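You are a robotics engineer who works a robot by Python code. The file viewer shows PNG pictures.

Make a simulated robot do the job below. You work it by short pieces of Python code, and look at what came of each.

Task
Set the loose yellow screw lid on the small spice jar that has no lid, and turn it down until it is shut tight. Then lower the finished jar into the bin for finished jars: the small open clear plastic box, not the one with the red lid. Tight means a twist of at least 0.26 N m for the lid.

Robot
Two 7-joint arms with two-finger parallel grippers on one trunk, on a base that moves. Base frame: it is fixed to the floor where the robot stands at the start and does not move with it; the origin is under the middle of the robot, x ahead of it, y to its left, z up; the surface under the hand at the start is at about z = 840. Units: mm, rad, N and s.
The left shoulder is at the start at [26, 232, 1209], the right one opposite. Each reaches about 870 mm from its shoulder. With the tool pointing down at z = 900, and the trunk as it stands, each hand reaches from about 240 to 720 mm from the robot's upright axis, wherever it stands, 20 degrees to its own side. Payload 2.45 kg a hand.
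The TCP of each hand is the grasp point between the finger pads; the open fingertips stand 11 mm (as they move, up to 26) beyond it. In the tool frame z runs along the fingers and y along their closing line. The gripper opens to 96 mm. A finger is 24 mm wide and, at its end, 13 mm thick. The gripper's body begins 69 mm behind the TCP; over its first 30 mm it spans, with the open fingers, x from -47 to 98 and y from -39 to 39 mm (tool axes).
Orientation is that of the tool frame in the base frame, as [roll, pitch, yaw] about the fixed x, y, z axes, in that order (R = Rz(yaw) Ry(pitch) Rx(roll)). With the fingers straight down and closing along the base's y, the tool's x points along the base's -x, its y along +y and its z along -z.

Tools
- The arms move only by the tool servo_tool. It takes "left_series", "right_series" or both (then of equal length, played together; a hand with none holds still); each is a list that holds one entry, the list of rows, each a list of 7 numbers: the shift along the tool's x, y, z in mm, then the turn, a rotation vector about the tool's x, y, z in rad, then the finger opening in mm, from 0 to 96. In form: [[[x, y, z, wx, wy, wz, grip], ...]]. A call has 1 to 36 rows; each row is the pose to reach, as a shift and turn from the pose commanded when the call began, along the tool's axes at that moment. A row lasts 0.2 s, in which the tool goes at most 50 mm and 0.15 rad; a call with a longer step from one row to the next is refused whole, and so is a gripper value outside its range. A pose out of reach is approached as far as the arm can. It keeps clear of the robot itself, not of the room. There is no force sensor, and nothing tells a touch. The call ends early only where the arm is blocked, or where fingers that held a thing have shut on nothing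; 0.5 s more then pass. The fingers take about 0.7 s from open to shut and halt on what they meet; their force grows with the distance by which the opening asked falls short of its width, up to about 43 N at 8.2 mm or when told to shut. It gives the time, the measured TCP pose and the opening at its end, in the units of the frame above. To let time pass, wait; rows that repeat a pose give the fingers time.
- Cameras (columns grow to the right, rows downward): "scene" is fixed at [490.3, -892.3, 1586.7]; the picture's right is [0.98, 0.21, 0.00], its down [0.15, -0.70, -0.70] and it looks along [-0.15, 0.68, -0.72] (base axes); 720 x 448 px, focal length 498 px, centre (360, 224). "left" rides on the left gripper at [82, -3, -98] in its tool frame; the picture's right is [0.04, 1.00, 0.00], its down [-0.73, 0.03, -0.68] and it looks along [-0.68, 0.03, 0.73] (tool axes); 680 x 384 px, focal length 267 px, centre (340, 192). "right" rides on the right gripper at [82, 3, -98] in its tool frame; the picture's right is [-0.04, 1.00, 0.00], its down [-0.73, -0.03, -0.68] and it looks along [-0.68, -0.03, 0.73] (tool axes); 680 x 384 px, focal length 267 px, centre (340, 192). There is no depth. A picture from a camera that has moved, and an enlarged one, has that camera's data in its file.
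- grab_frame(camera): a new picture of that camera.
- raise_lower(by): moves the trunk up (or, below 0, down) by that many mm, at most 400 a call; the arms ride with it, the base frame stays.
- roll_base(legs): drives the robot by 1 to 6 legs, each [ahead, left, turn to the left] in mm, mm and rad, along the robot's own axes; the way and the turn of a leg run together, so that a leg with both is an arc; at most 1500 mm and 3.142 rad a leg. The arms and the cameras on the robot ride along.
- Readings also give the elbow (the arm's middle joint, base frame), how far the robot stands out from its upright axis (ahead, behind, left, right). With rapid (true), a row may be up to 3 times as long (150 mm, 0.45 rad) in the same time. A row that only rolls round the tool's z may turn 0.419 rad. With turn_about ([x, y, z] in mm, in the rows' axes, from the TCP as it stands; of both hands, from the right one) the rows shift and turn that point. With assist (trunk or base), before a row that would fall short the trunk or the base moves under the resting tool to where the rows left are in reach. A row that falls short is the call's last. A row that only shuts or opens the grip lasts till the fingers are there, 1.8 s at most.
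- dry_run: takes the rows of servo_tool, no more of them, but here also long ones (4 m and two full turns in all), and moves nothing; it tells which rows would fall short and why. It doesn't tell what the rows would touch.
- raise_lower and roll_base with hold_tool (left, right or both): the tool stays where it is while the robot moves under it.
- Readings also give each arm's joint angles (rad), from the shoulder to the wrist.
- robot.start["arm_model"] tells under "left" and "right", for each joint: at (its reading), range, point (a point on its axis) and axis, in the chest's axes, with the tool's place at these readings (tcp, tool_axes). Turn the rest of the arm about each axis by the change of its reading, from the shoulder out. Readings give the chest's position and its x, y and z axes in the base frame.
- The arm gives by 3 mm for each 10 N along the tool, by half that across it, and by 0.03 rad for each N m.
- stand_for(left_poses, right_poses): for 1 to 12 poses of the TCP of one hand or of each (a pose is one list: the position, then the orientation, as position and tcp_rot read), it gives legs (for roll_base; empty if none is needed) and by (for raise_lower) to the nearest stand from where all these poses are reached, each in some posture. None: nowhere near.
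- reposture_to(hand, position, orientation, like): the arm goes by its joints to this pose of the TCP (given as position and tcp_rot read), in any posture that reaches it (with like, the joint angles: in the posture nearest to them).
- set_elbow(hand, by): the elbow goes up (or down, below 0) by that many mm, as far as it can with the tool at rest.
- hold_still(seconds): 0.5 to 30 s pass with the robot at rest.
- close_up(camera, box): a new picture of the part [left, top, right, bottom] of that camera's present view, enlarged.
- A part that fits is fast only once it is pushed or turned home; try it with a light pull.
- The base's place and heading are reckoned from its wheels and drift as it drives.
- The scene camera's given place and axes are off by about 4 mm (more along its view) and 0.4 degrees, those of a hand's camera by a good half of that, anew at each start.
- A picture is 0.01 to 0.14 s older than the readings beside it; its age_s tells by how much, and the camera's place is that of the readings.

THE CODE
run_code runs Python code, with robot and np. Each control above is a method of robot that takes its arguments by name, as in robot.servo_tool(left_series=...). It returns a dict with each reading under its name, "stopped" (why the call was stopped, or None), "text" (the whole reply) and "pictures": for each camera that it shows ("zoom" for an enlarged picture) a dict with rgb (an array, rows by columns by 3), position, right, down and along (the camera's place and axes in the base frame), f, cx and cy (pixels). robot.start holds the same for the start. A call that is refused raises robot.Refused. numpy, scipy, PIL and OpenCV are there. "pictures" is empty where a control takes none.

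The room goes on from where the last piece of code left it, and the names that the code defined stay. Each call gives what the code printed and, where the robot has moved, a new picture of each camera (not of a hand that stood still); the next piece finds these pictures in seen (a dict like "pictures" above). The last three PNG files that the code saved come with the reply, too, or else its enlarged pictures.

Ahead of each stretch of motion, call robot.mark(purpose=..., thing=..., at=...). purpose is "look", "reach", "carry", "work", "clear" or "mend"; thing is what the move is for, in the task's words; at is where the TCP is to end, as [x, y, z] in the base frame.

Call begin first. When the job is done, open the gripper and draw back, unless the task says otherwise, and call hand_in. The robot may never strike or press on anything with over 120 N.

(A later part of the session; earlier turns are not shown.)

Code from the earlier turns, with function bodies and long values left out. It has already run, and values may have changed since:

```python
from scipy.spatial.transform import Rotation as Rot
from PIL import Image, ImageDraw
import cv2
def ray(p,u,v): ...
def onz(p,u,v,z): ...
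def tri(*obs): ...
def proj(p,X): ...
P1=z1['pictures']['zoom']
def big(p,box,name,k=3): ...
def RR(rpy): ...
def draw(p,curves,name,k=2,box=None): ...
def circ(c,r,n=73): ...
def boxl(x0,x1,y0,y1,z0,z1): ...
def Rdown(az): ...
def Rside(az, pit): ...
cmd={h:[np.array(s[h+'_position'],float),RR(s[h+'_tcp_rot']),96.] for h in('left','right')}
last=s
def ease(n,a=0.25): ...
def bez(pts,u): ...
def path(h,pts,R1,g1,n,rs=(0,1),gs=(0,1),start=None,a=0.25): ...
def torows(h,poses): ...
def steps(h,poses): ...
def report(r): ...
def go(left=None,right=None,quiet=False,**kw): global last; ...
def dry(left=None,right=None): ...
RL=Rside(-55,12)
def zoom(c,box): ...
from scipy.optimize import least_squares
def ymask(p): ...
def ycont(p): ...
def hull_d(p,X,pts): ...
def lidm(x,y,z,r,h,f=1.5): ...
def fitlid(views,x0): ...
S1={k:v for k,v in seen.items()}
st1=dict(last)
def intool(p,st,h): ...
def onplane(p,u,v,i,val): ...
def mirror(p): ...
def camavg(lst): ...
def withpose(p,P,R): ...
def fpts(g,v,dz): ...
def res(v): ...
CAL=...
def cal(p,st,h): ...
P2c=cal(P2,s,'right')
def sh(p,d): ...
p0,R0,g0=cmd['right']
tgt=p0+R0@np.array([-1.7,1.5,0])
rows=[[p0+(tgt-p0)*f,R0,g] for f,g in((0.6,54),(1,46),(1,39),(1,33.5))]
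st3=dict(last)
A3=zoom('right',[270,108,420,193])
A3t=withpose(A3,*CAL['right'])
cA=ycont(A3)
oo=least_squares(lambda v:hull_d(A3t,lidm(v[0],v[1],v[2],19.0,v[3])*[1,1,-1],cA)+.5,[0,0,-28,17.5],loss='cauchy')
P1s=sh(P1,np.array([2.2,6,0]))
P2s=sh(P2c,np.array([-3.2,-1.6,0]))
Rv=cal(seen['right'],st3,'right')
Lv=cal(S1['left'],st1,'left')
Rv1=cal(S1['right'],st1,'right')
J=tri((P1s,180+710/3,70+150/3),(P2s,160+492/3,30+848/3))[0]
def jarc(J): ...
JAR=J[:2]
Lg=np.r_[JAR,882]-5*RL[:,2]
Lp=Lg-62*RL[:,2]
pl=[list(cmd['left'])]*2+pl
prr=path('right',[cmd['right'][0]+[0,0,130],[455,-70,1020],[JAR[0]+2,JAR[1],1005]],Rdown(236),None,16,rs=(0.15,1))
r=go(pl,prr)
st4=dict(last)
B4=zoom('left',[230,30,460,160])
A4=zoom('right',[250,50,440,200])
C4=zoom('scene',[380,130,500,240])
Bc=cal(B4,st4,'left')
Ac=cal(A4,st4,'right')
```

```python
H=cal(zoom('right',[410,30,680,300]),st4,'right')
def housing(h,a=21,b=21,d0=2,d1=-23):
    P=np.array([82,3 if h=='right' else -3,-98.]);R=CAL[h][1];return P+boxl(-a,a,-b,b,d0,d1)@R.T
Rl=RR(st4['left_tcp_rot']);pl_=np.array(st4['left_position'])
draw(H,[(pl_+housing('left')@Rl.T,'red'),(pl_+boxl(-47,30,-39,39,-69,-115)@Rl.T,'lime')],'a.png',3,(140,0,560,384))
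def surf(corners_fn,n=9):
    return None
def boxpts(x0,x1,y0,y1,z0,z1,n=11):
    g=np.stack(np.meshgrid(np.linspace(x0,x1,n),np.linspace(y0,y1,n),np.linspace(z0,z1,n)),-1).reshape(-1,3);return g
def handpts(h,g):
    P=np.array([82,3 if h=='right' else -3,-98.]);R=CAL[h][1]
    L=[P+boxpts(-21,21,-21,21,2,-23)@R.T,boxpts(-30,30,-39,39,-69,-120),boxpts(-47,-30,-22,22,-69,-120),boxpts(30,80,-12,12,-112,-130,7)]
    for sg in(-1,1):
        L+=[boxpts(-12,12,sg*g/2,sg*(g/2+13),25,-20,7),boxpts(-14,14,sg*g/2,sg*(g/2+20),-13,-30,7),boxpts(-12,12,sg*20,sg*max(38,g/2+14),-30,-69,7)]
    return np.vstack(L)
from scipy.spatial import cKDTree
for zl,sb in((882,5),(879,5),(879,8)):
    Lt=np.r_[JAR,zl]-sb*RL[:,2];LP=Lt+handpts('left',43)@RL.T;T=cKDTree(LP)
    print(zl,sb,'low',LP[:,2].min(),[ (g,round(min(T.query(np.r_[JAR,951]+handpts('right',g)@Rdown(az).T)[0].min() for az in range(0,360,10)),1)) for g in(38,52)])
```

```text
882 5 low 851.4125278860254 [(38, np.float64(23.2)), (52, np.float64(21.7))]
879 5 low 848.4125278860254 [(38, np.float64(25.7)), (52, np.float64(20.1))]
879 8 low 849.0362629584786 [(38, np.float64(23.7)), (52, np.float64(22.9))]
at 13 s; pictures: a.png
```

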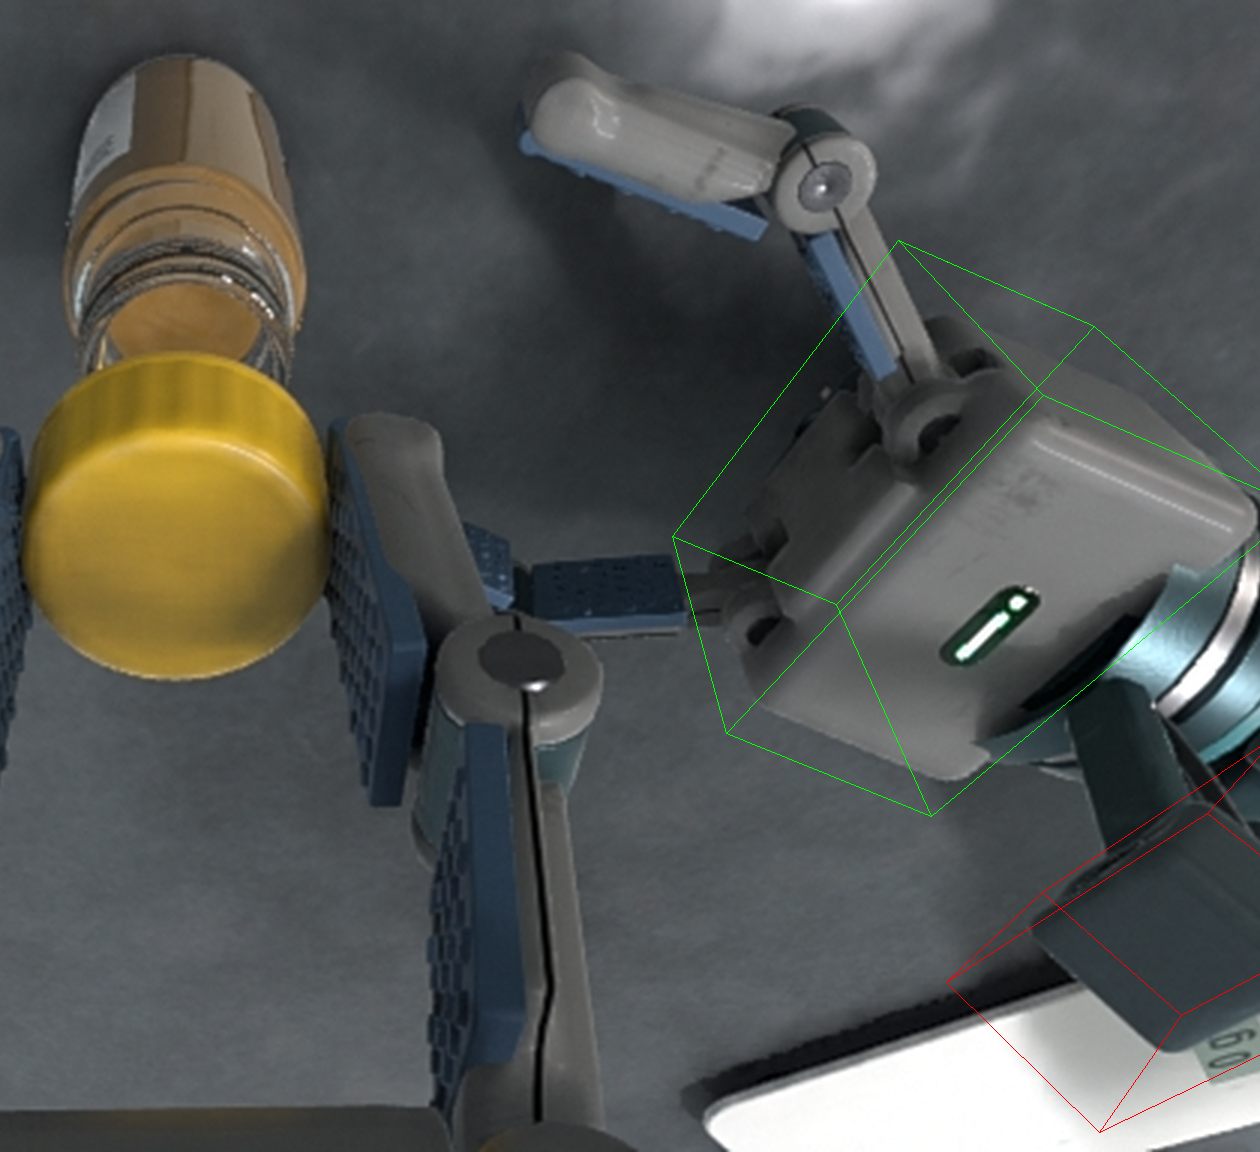

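```python
Lg=np.r_[JAR,880]-4*RL[:,2]
pl=path('left',[Lg],RL,66,7,gs=(0.6,1),a=0.4)+[[Lg,RL,g] for g in(56,48,42,30)]
tgt=cmd['right'][0]+[0.4,2.2,-26]
prr=path('right',[tgt],Rdown(232),None,11,a=0.4)
d=dry(pl,prr)
robot.mark(purpose='reach',thing='small spice jar',at=[float(x) for x in Lg])
r=go(pl,prr)
st5=dict(last)
B5=zoom('left',[225,10,475,151]);A5=zoom('right',[250,50,440,200]);C5=zoom('scene',[385,150,505,225])
```

```text
every row is in reach
t 15.8 stopped None
left [ 496.5 -125.9  880.8] err [-0.143 -0.131 -0.032] roterr mrad [ 2.017 -0.531 -4.643] grip 42.2 q [0.986, 0.387, -1.662, 1.658, -0.653, -0.405, -1.438] elbow [296.3, 333.9, 1019.8]
right [ 499.2 -126.6  979.3] err [-2.088  0.174  0.3  ] roterr mrad [ 2.502  6.419 -5.985] grip 38.3 q [1.513, 0.588, -1.522, 1.702, -1.637, 1.581, -2.934] elbow [329.7, -397.6, 1188.9]
at 16 s; pictures: scene, right, left, 038_zoom.png, 039_zoom.png, 040_zoom.png
```

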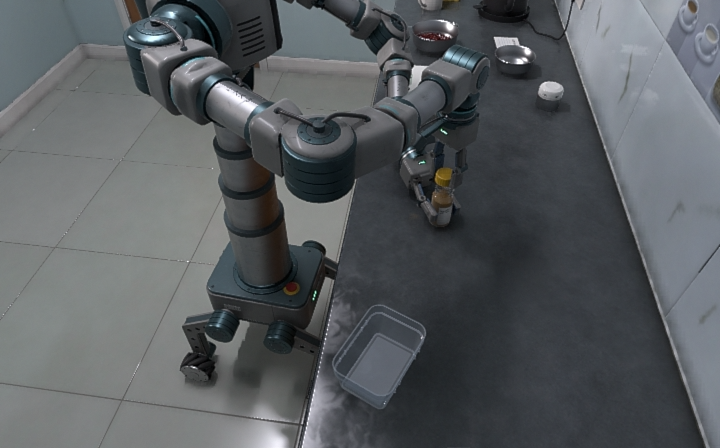

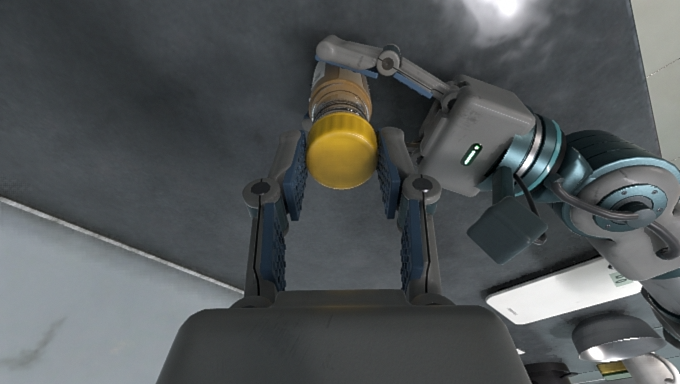

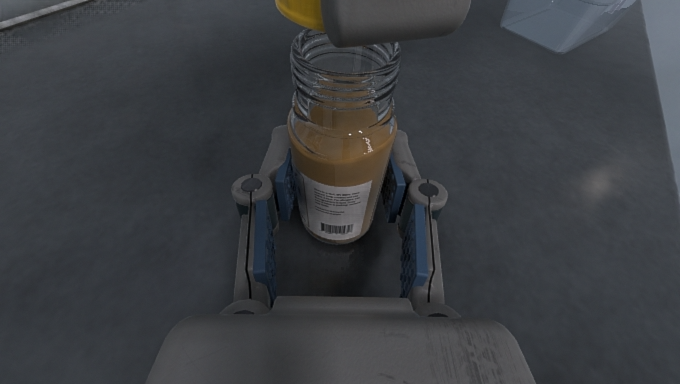

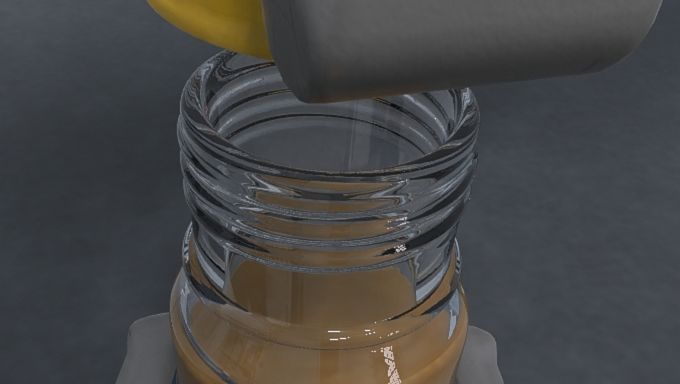

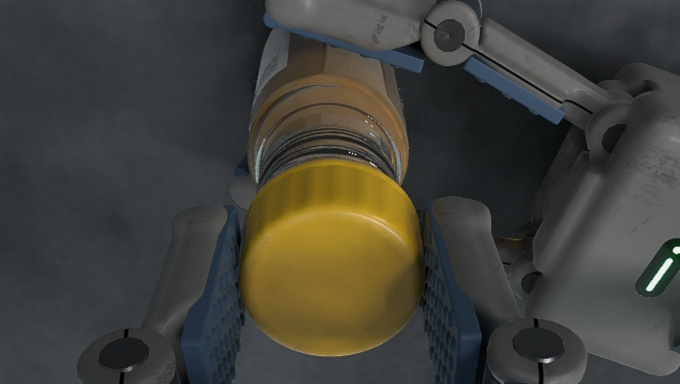

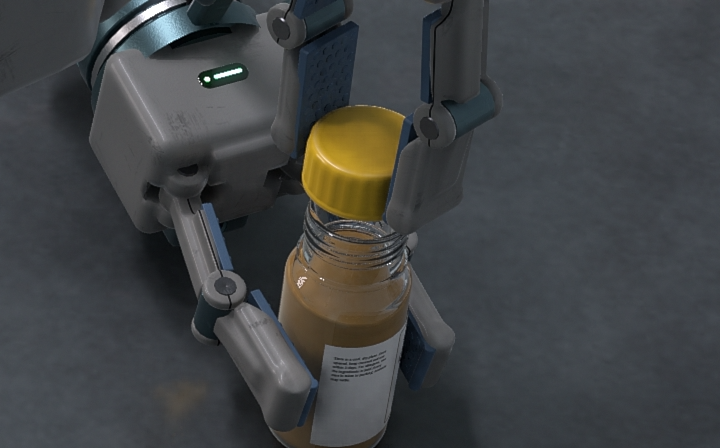

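```python
B5=zoom('left',[245,0,475,130]);A5=zoom('right',[290,60,400,150]);C5=zoom('scene',[405,160,485,210])
Bc=cal(B5,st5,'left');Ac=cal(A5,st5,'right');Cc=sh(C5,np.array([2.2,6,0]))
Rr=RR(st5['right_tcp_rot']);pr=np.array(st5['right_position'])
lidb=pr+Rr@[0,0,30.3]
print(lidb)
def lidc(b): return [(circ(b,19.1),'cyan'),(circ(b+[0,0,16.5],18.7),'cyan')]
def neck(J): return [(circ(J-[0,0,0.7],16.3),'red'),(circ(J-[0,0,21],18.3),'red'),(circ([J[0],J[1],J[2]-31],21.4),'red')]
draw(Bc,neck(J)+lidc(lidb),'a.png',2);draw(Ac,neck(J)+lidc(lidb),'b.png',3,(140,0,520,384));draw(Cc,neck(J)+lidc(lidb),'c.png',3,(200,40,500,400))
```

```text
[ 499.006 -126.524  949.001]
at 16 s; pictures: a.png, b.png, c.png
```

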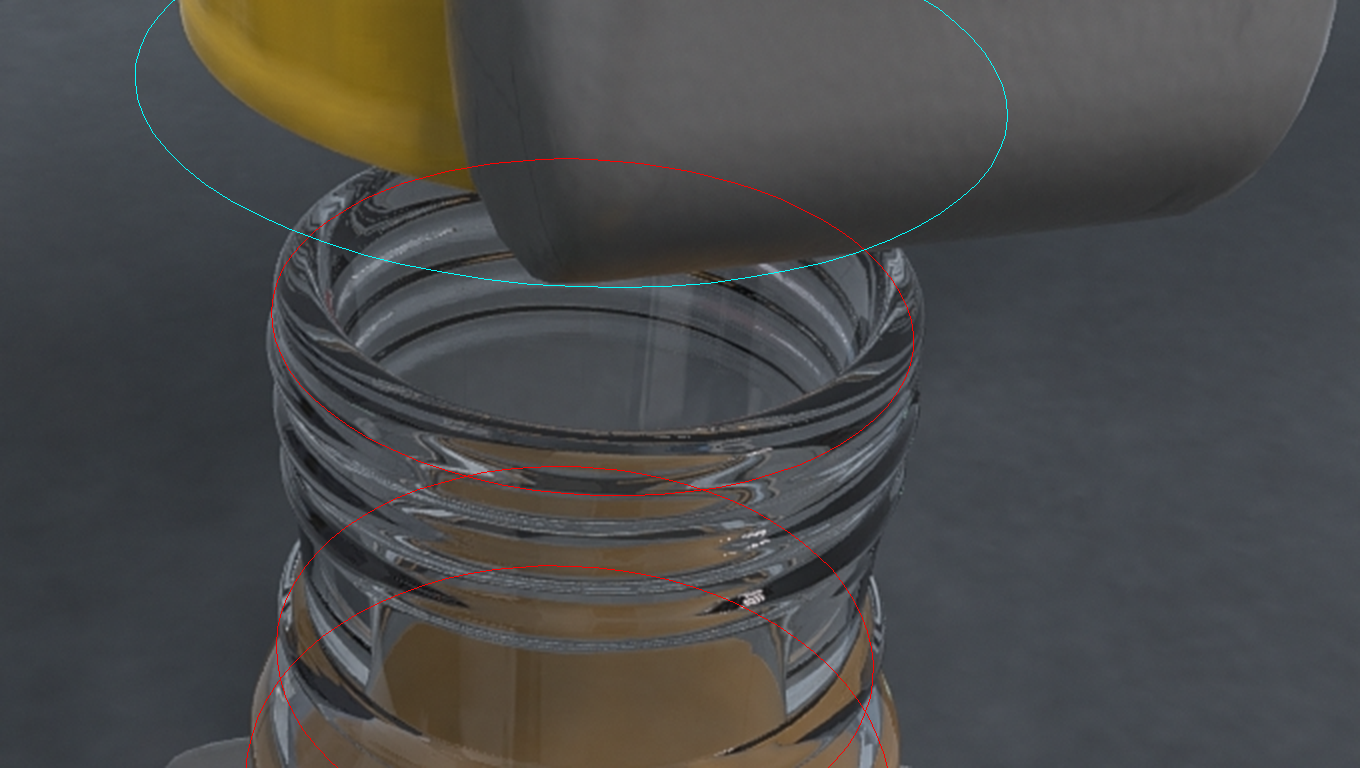

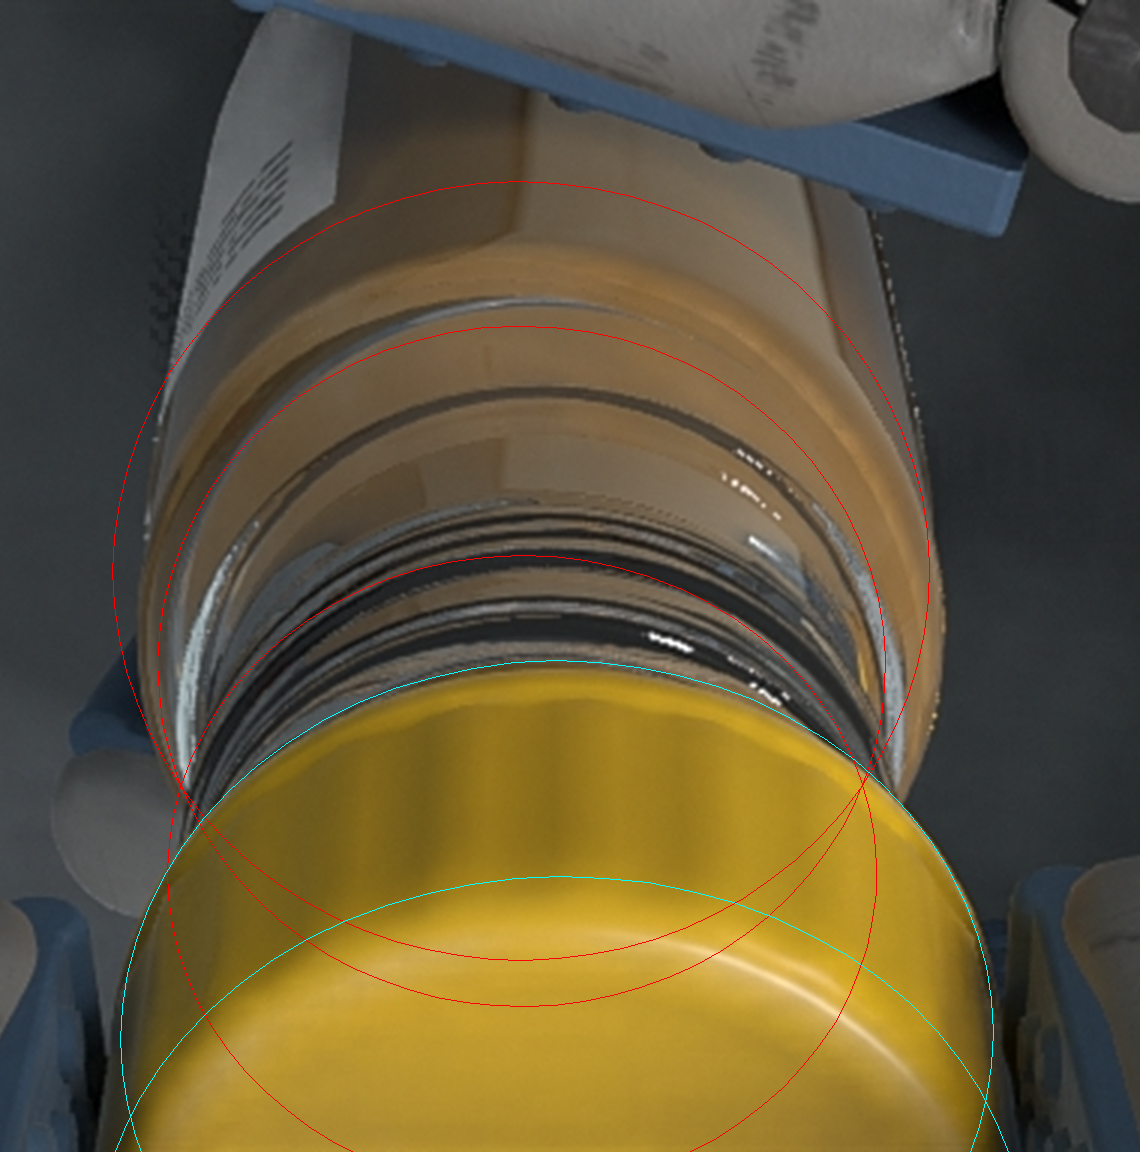

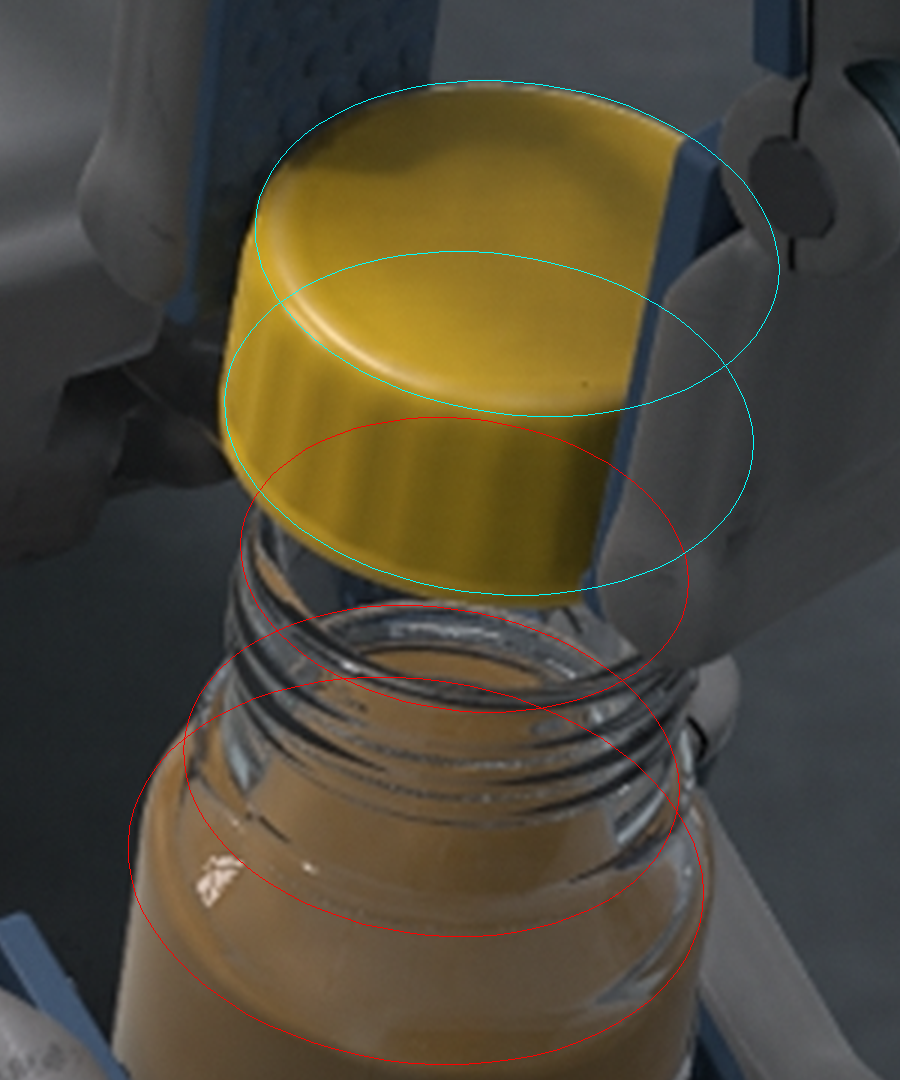

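```python
def lidscene():
    C=sh(zoom('scene',[405,160,485,210]),np.array([2.2,6,0]));c=ycont(C)
    def f(v):
        d=hull_d(C,lidm(v[0],-128.5,v[1],19.25,17.6),c)+0.5
        return d
    best=None
    for z0 in(925,935,948):
        oo=least_squares(f,[499,z0],loss='cauchy',f_scale=1.0)
        if best is None or oo.cost<best.cost:best=oo
    return best.x,C
z_,_=lidscene();print('lid',z_,'cmd z',cmd['right'][0][2],'diff',cmd['right'][0][2]-z_[1])
p0=cmd['right'][0].copy()
robot.mark(purpose='carry',thing='yellow screw lid',at=[499.5,-127,956])
r=go(right=path('right',[p0+[0.6,0.3,-4],p0+[0.6,0.3,-17]],None,None,5,a=0.4))
z_,C=lidscene();print('lid',z_,'cmd z',cmd['right'][0][2],'diff',cmd['right'][0][2]-z_[1])
B6=zoom('left',[225,0,495,152])
```

```text
lid [498.716 949.531] cmd z 979.0 diff 29.468826239459986
t 17.2 stopped None
left [ 496.4 -125.9  880.8] err [-0.243 -0.131 -0.032] roterr mrad [-0.455 -2.228 -2.641] grip 42.2 q [0.986, 0.387, -1.662, 1.658, -0.653, -0.405, -1.438] elbow [296.3, 333.9, 1019.8]
right [ 498.8 -127.7  962.5] err [-3.088 -1.226  0.5  ] roterr mrad [ 2.665  5.017 -3.981] grip 38.3 q [1.487, 0.586, -1.536, 1.695, -1.663, 1.555, -2.937] elbow [324.7, -398.2, 1180.2]
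lid [499.536 931.7  ] cmd z 962.0 diff 30.300123231517205
at 17 s; pictures: scene, right, 045_zoom.png, 047_zoom.png, 048_zoom.png
```

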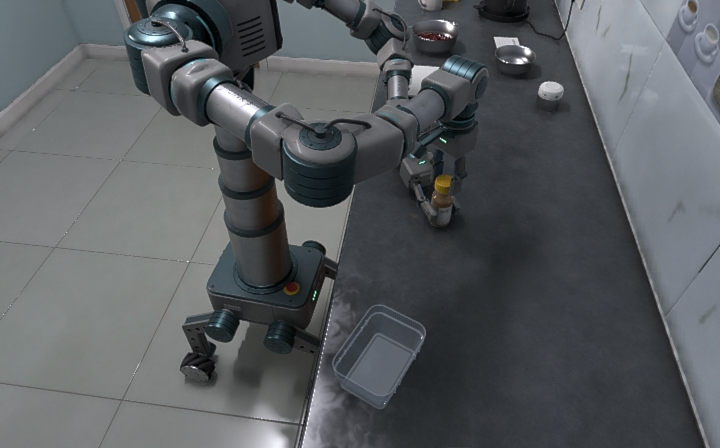

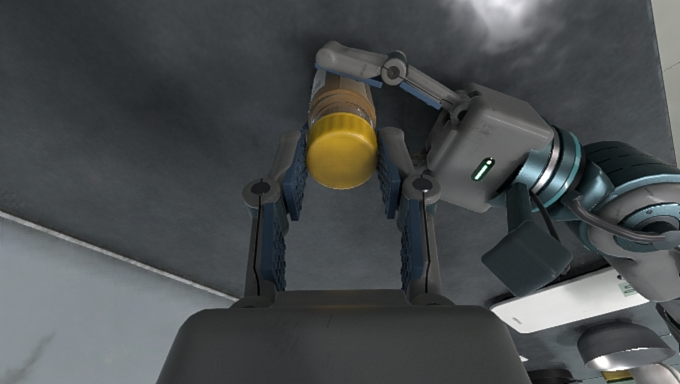

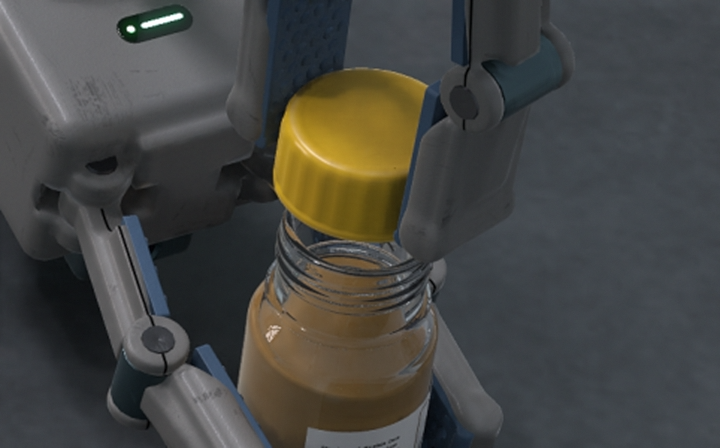

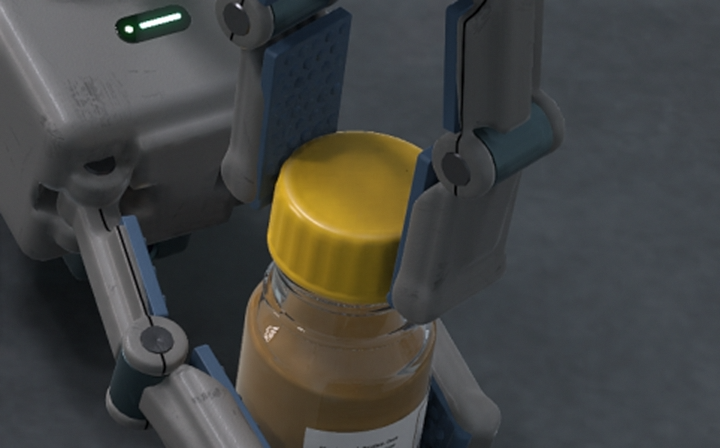

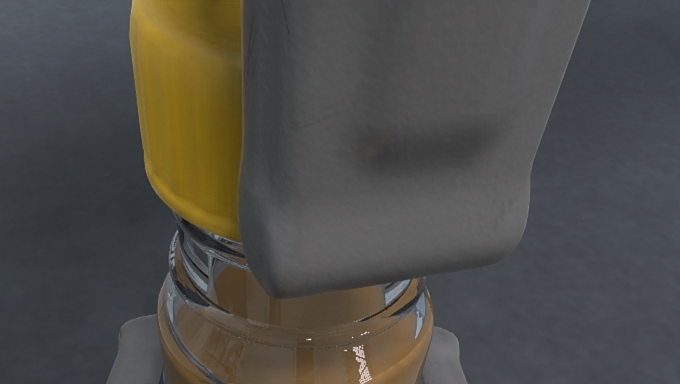

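```python
def lidhand():
    A_=withpose(zoom('right',[270,108,420,193]),*CAL['right']);c=ycont(A_)
    oo=least_squares(lambda v:hull_d(A_,lidm(v[0],v[1],v[2],19.0,v[3])*[1,1,-1],c)+.5,[0,0,-30,18],loss='cauchy');return oo.x
print('lid in hand',lidhand())
p0=cmd['right'][0].copy()
r=go(right=path('right',[p0+[0,0,-6.5]],None,None,3,a=0.4))
print('lid in hand',lidhand())
z_,C=lidscene();print('lid',z_,'cmd z',cmd['right'][0][2],'diff',cmd['right'][0][2]-z_[1])
B7=zoom('left',[225,0,495,152])
```

```text
lid in hand [ -1.277  -0.061 -32.455  18.994]
t 18.2 stopped None
left [ 496.6 -125.9  880.8] err [-0.043 -0.131 -0.032] roterr mrad [ 1.661 -0.012 -2.577] grip 42.2 q [0.986, 0.387, -1.662, 1.658, -0.651, -0.403, -1.436] elbow [294.4, 333.2, 1021.1]
right [ 498.9 -128.5  956.6] err [-2.988 -2.026  1.1  ] roterr mrad [ 1.431  3.444 -3.98 ] grip 38.3 q [1.48, 0.585, -1.541, 1.693, -1.674, 1.548, -2.937] elbow [327.8, -395.2, 1176.8]
lid in hand [ -1.26   -0.066 -32.473  19.026]
lid [499.31  925.771] cmd z 955.5 diff 29.729184583205324
at 18 s; pictures: scene, right, 052_zoom.png, 053_zoom.png, 054_zoom.png
```

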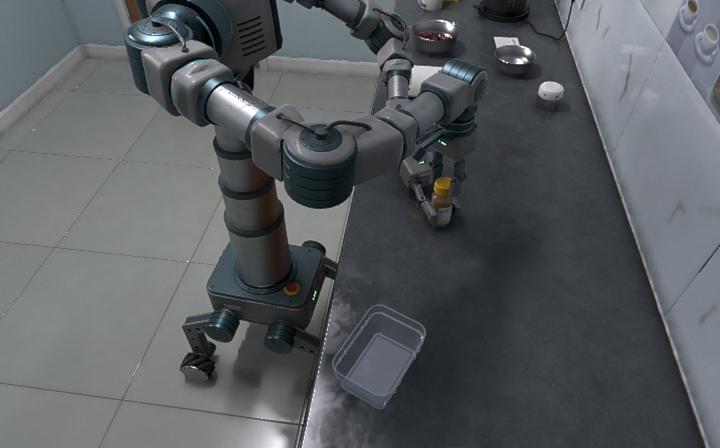

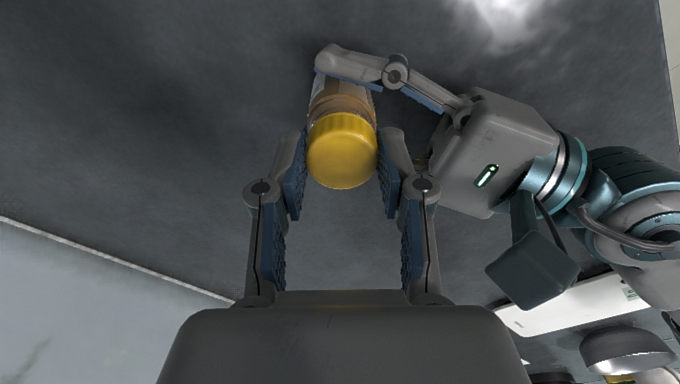

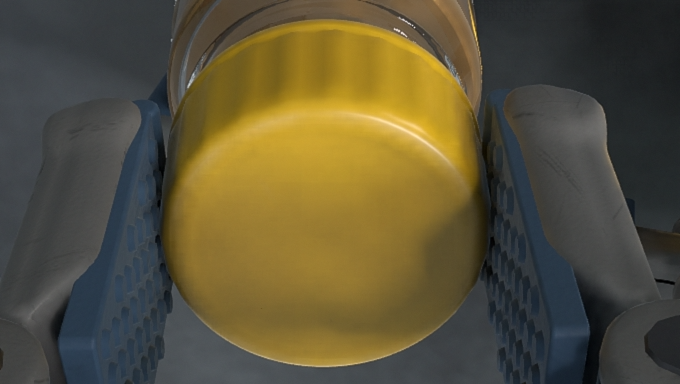

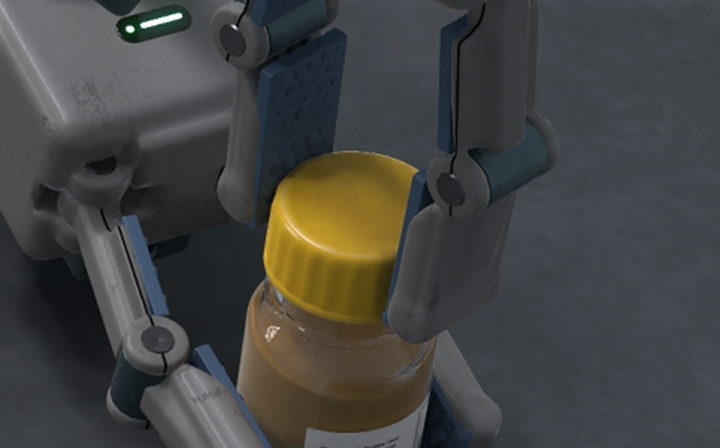

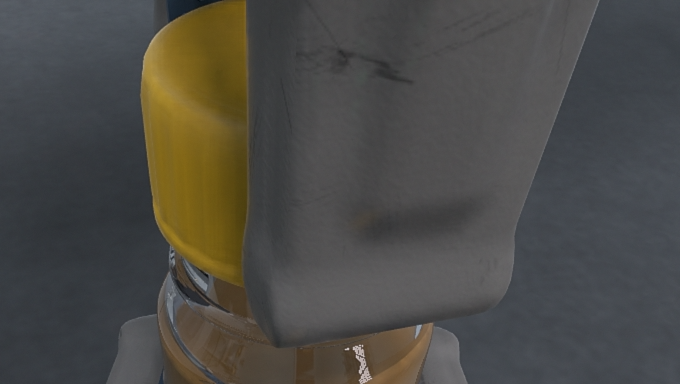

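```python
def refs():
    return {'bin':zoom('left',[490,0,650,90]),'label':zoom('left',[260,160,420,250]),'lid':zoom('right',[270,108,420,193]),'lh':zoom('scene',[395,150,475,200])}
REF0=refs()
AZ=232.
def turnrows(daz,n,dz,g=None,press=0,a=0.3,dxy=(0,0)):
    p0,R0,g0=cmd['right'];u=ease(n,a)
    return [[p0+[dxy[0]*x,dxy[1]*x,-press-dz*x],Rdown(AZ-daz*x),g0 if g is None else g] for x in u]
p0,R0,g0=cmd['right']
d=dry(right=turnrows(330,24,3,press=2))
rows=[[p0+[0,0,-1.2],R0,g0]]+turnrows(107,10,0.8,press=2)
print(steps('right',rows))
if 'every row' in d['text']:
    robot.mark(purpose='work',thing='yellow screw lid',at=[499,-128.5,953])
    r=go(right=rows);AZ-=107
    z_,C=lidscene();print('lid',z_,'cmd z',cmd['right'][0][2],'diff',cmd['right'][0][2]-z_[1])
    REF1=refs()
    Image.fromarray(np.vstack([np.hstack([R_[k]['rgb'] for k in('bin','label')]) for R_ in(REF0,REF1)])).save('a.png')
    Image.fromarray(C['rgb']).save('b.png');Image.fromarray(zoom('left',[225,0,495,152])['rgb']).save('c.png')
```

```text
right hand would fall short: row 13, 14, 15, 16, 17, 18, 19, 20, 21, 22, 23, 24 (row 13: joint 7 at its end (1 is at the shoulder); short by 0.0 mm and 2.985 rad; another posture of the arm reaches the last pose; with assist the robot looks for a place from which the rows are in reach)
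(np.float64(1.2000000000000455), 0.2667860428048475)
at 18 s; pictures: scene, 057_zoom.png, 058_zoom.png, 059_zoom.png
```

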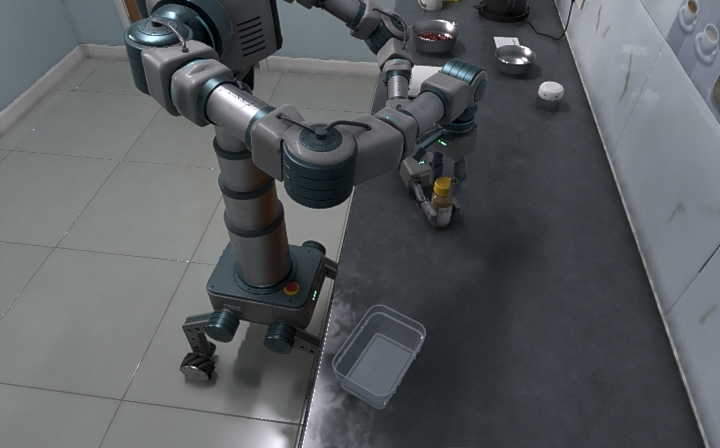

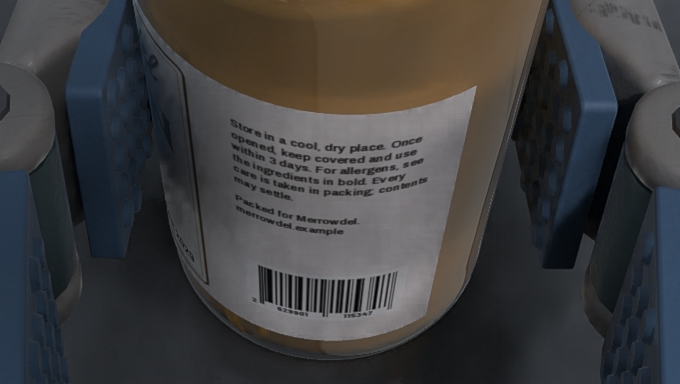

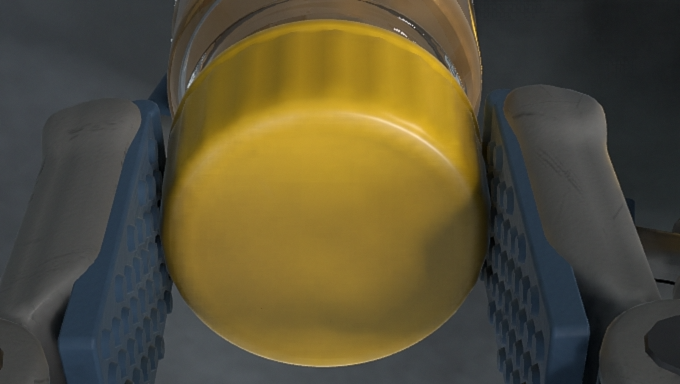

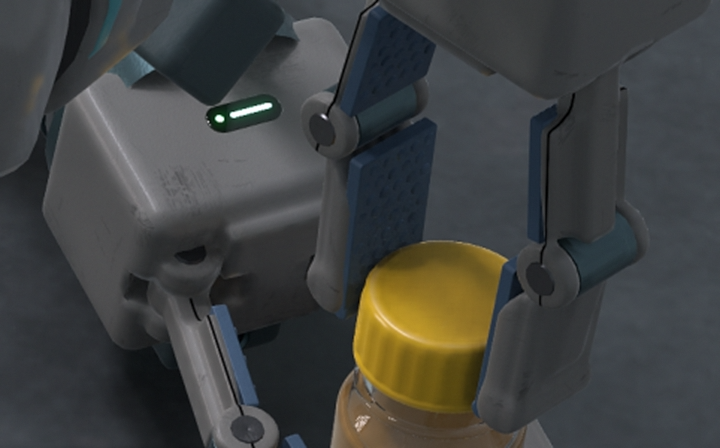

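```python
def torows(h,poses):
    p0,R0,_=cmd[h];rows=[];prev=np.zeros(3)
    for p,R,g in poses:
        w=Rot.from_matrix(R0.T@R).as_rotvec();n=np.linalg.norm(w)
        if n>1e-6:
            w2=w*(1-2*np.pi/n)
            if np.linalg.norm(w2-prev)<np.linalg.norm(w-prev):w=w2
        prev=w
        rows.append([round(float(x),6) for x in list(R0.T@(p-p0))+list(w)+[g]])
    return [rows]
d=dry(right=turnrows(330,24,3,press=2))
def show(Ra,Rb,C):
    Image.fromarray(np.vstack([np.hstack([R_[k]['rgb'] for k in('bin','label')]) for R_ in(Ra,Rb)])).save('a.png')
    Image.fromarray(C['rgb']).save('b.png');Image.fromarray(zoom('left',[225,0,495,152])['rgb']).save('c.png')
if 'every row' in d['text']:
    robot.mark(purpose='work',thing='yellow screw lid',at=[499,-128.5,953])
    try:
        r=go(right=rows);AZ-=107
        z_,C=lidscene();print('lid',z_,'cmd z',cmd['right'][0][2],'diff',cmd['right'][0][2]-z_[1])
        REF1=refs();show(REF0,REF1,C)
    except robot.Refused as e: print('refused',e)
```

```text
every row is in reach
t 20.6 stopped None
left [ 496.6 -125.5  880.9] err [-0.043  0.269  0.068] roterr mrad [-5.79   1.842 -5.155] grip 42.2 q [0.977, 0.389, -1.649, 1.655, -0.665, -0.394, -1.429] elbow [288.9, 334.5, 1018.3]
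right [ 499.4 -126.6  954.6] err [-2.488 -0.126  1.9  ] roterr mrad [-7.618  3.951 -6.677] grip 38.3 q [1.421, 0.576, -1.464, 1.688, -1.717, 1.604, -1.073] elbow [326.3, -393.7, 1160.8]
lid [499.503 925.486] cmd z 952.7 diff 27.214403762454367
at 21 s; pictures: scene, right, a.png, b.png, c.png
```

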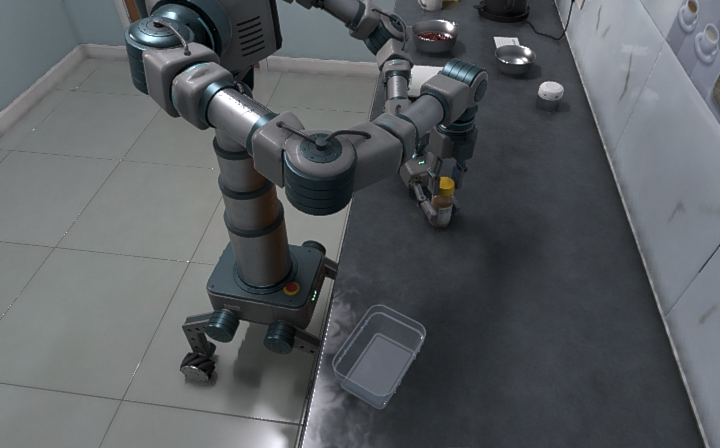

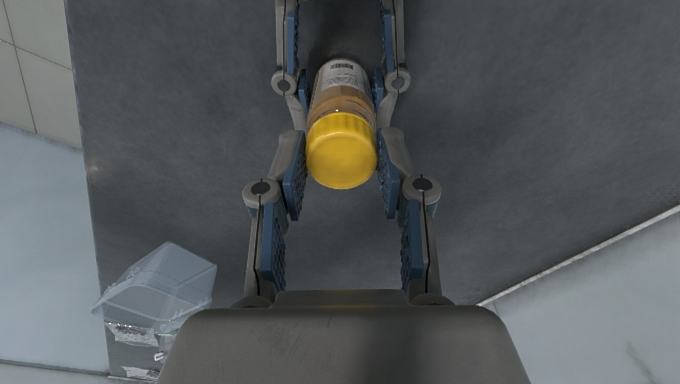

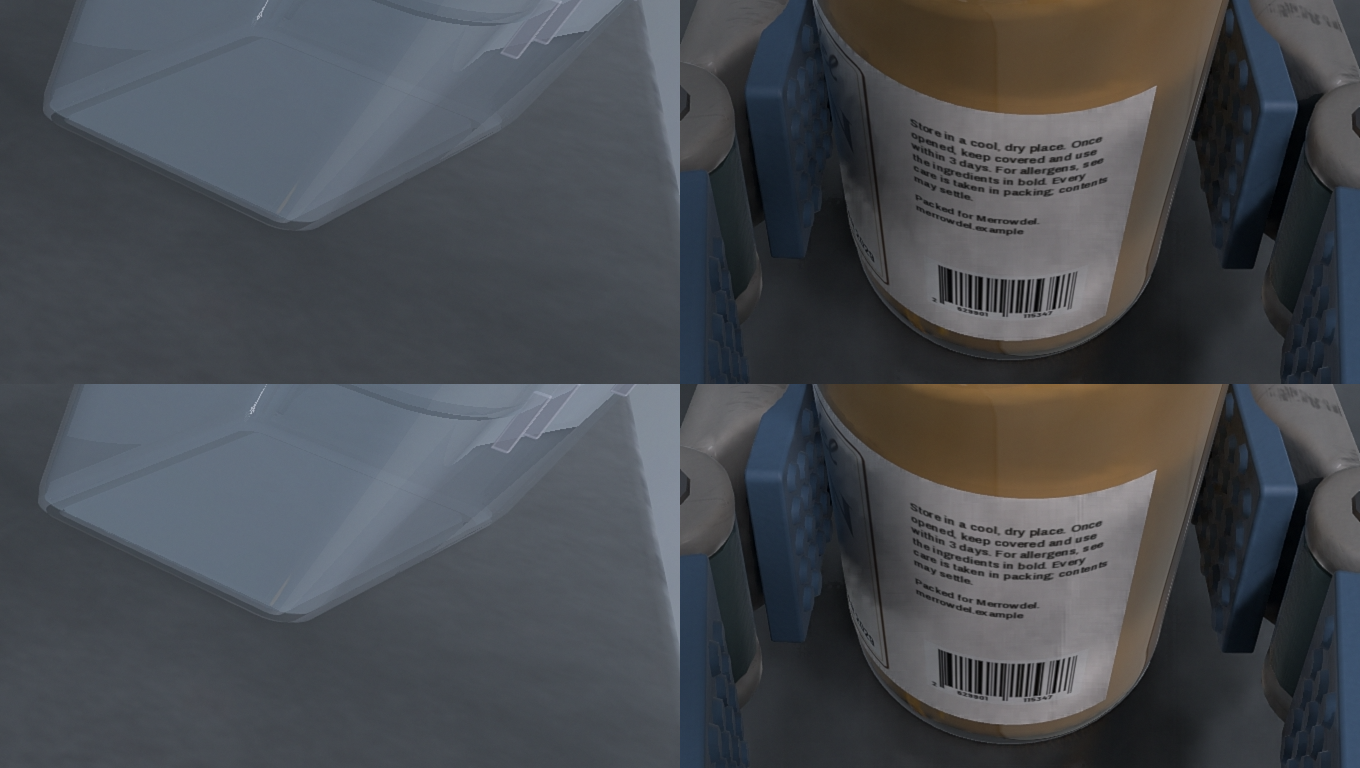

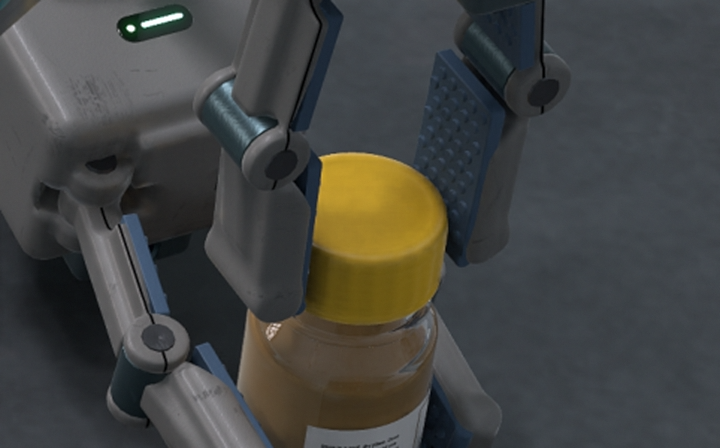

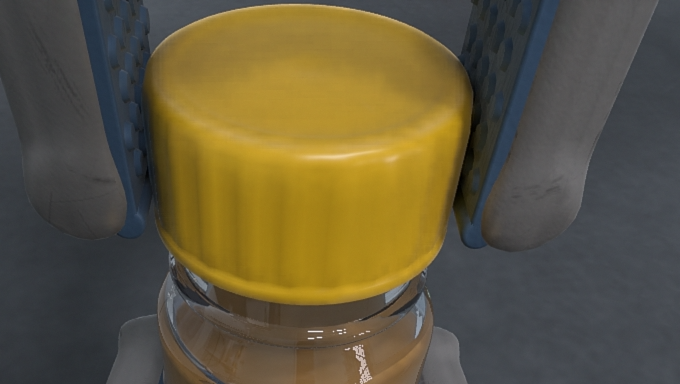

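```python
BOXES={'bin':[490,0,650,90],'wall':[0,0,160,90],'tl':[20,110,180,200],'tr':[480,110,640,200]}
def refs():
    d={k:zoom('left',b) for k,b in BOXES.items()}
    d.update({'label':zoom('left',[260,160,420,250]),'lid':zoom('right',[270,108,420,193]),'lh':zoom('scene',[395,150,475,200]),'side':zoom('left',[225,0,495,152])});return d
REF1=refs()
r=go(right=turnrows(123,10,0.7));AZ-=123
z_,C=lidscene();print('lid',z_,'cmd z',cmd['right'][0][2],'diff',cmd['right'][0][2]-z_[1])
REF2=refs();show(REF1,REF2,C)
Image.fromarray(np.vstack([np.hstack([R_[k]['rgb'] for k in('lid','side')]) for R_ in(REF1,REF2)])).save('c.png')
```

```text
t 22.8 stopped None
left [ 496.6 -125.6  880.9] err [-0.043  0.169  0.068] roterr mrad [-0.984  2.004  1.57 ] grip 42.2 q [0.995, 0.389, -1.663, 1.665, -0.642, -0.405, -1.438] elbow [296.8, 334.2, 1021.7]
right [ 498.5 -127.4  953.6] err [-3.388 -0.926  1.6  ] roterr mrad [ 1.46  4.05 -3.91] grip 38.3 q [1.356, 0.574, -1.372, 1.695, -1.766, 1.662, 1.059] elbow [324.9, -394.3, 1141.9]
lid [499.278 924.139] cmd z 952.0 diff 27.860761001423043
at 23 s; pictures: scene, right, a.png, b.png, c.png
```

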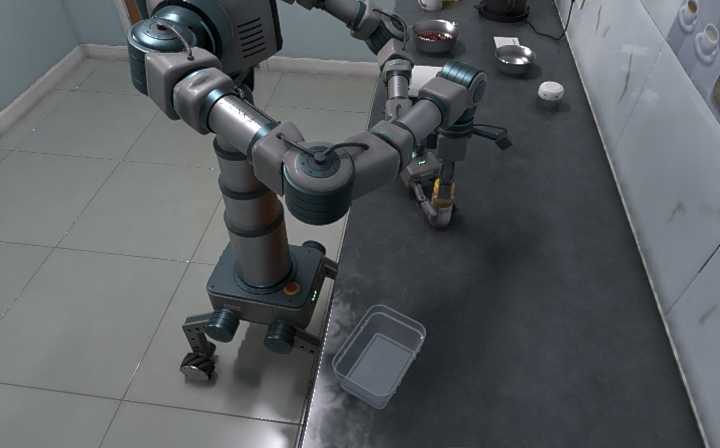

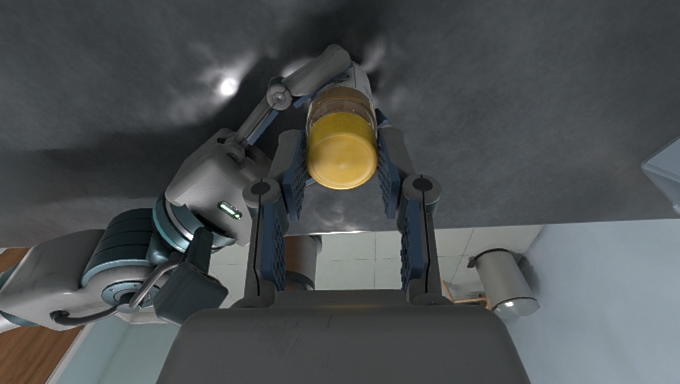

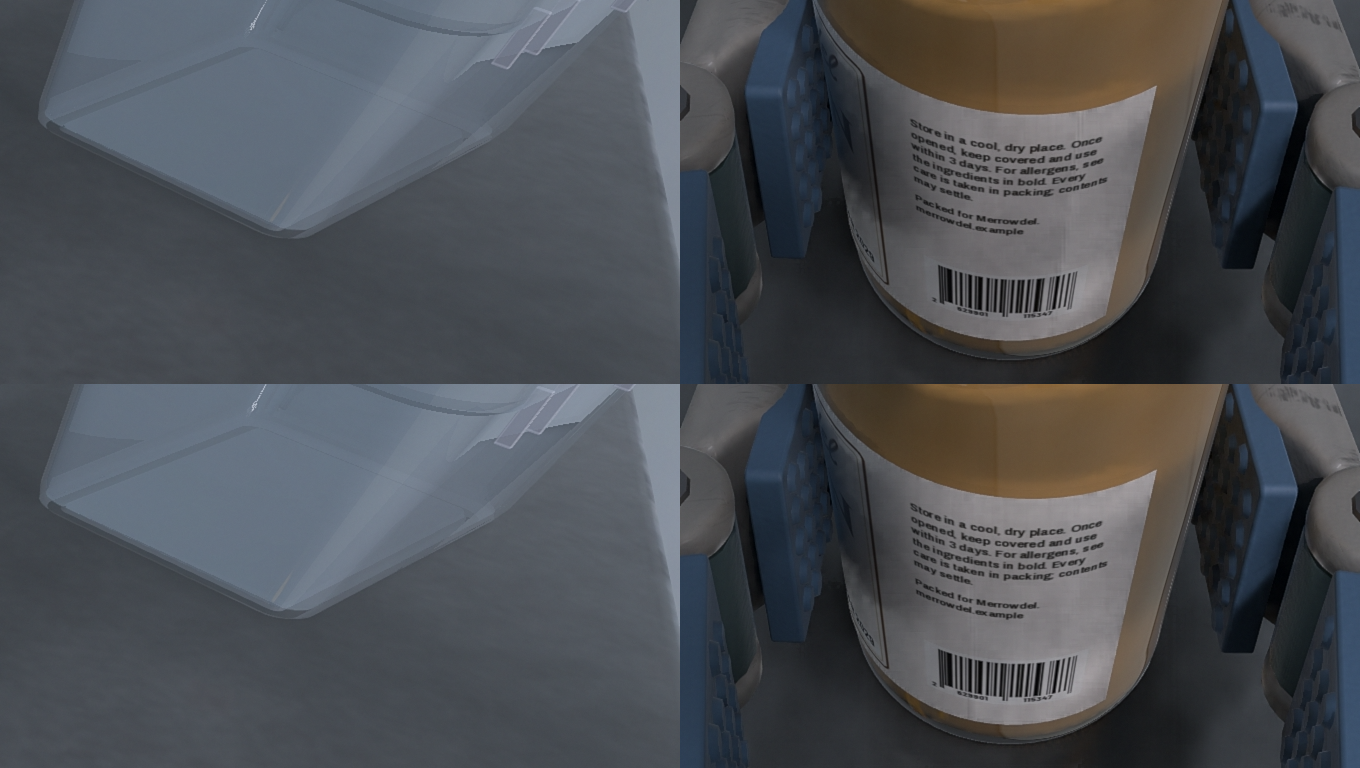

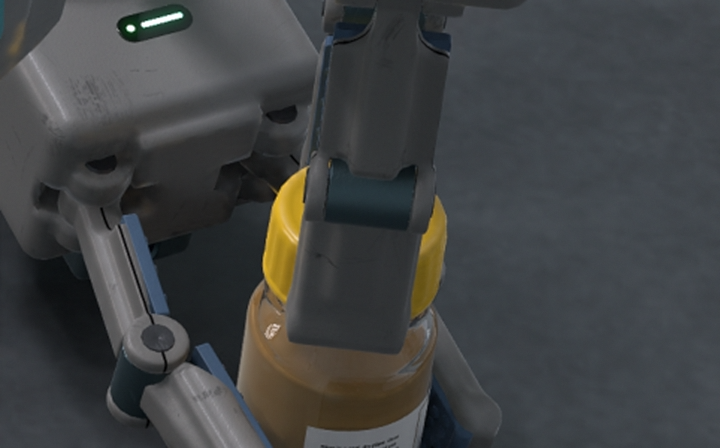

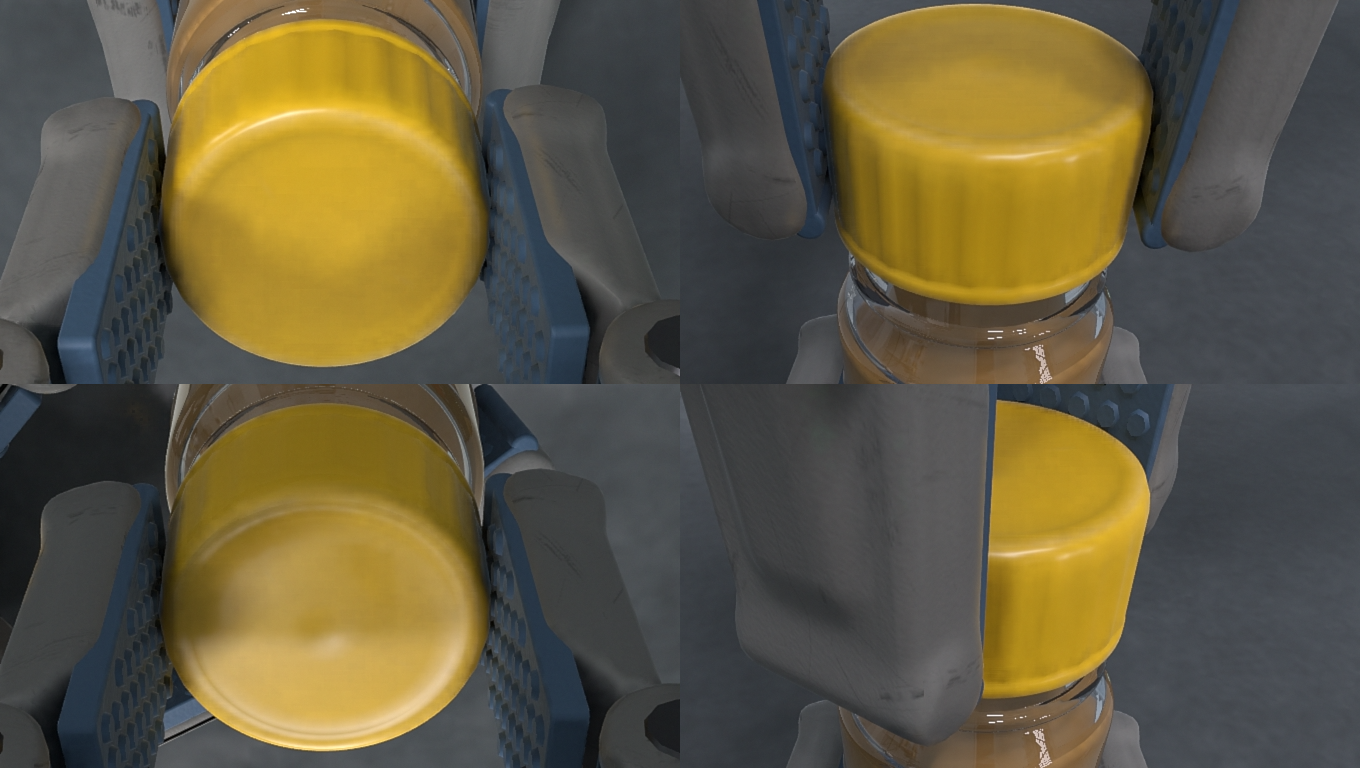

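```python
from scipy.ndimage import gaussian_filter, map_coordinates
def hp(p,s1=1.5,s2=10):
    g=np.log(p['rgb'].astype(float).mean(2)+5);return gaussian_filter(g,s1)-gaussian_filter(g,s2)
def leftmotion(Ra,Rb,z=838):
    data=[]
    for k in BOXES:
        pa=cal(Ra[k],st5,'left');u,v=np.meshgrid(np.arange(35,645,3.),np.arange(35,350,3.));u=u.ravel();v=v.ravel()
        d=pa['along']+np.outer((u-pa['cx'])/pa['f'],pa['right'])+np.outer((v-pa['cy'])/pa['f'],pa['down'])
        X=pa['position']+d*((z-pa['position'][2])/d[:,2])[:,None]
        data.append((k,pa,X,u,v))
    c=np.r_[JAR,880];x=np.zeros(6)
    for s1,s2 in((5,25),(2,10)):
        ims={k:(hp(Ra[k],s1,s2),hp(Rb[k],s1,s2)) for k in BOXES}
        va={k:map_coordinates(ims[k][0],[v,u],order=1) for k,pa,X,u,v in data}
        def f(x):
            R=Rot.from_rotvec(x[3:]/1000).as_matrix();o=[]
            for k,pa,X,u,v in data:
                uv=proj(pa,(X-c-x[:3])@R+c);o.append(map_coordinates(ims[k][1],[uv[:,1],uv[:,0]],order=1,mode='nearest')-va[k])
            return np.concatenate(o)*100
        x=least_squares(lambda y:f(y-100),x+100,diff_step=5e-4,loss='soft_l1',max_nfev=30).x-100
    return x
def labelshift(Ra,Rb):
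    a=hp(Ra['label'],1,6).astype(np.float32);b=hp(Rb['label'],1,6).astype(np.float32)
    m=cv2.matchTemplate(b,a[130:240,260:400],cv2.TM_CCOEFF_NORMED);_,mx,_,l=cv2.minMaxLoc(m);return l[0]-260,l[1]-130,round(mx,2)
print(leftmotion(REF1,REF2),labelshift(REF1,REF2))
REF2b=refs();print(leftmotion(REF2,REF2b))
Image.fromarray(np.vstack([np.hstack([REF2[k]['rgb'] for k in ks]) for ks in(('wall','bin'),('tl','tr'))])).save('a.png')
```

```text
[ 0.017 -0.051 -0.012  2.766  0.28  -0.413] (0, 0, 1.0)
[0.002 0.01  0.008 0.022 0.018 0.006]
at 23 s; pictures: a.png
```

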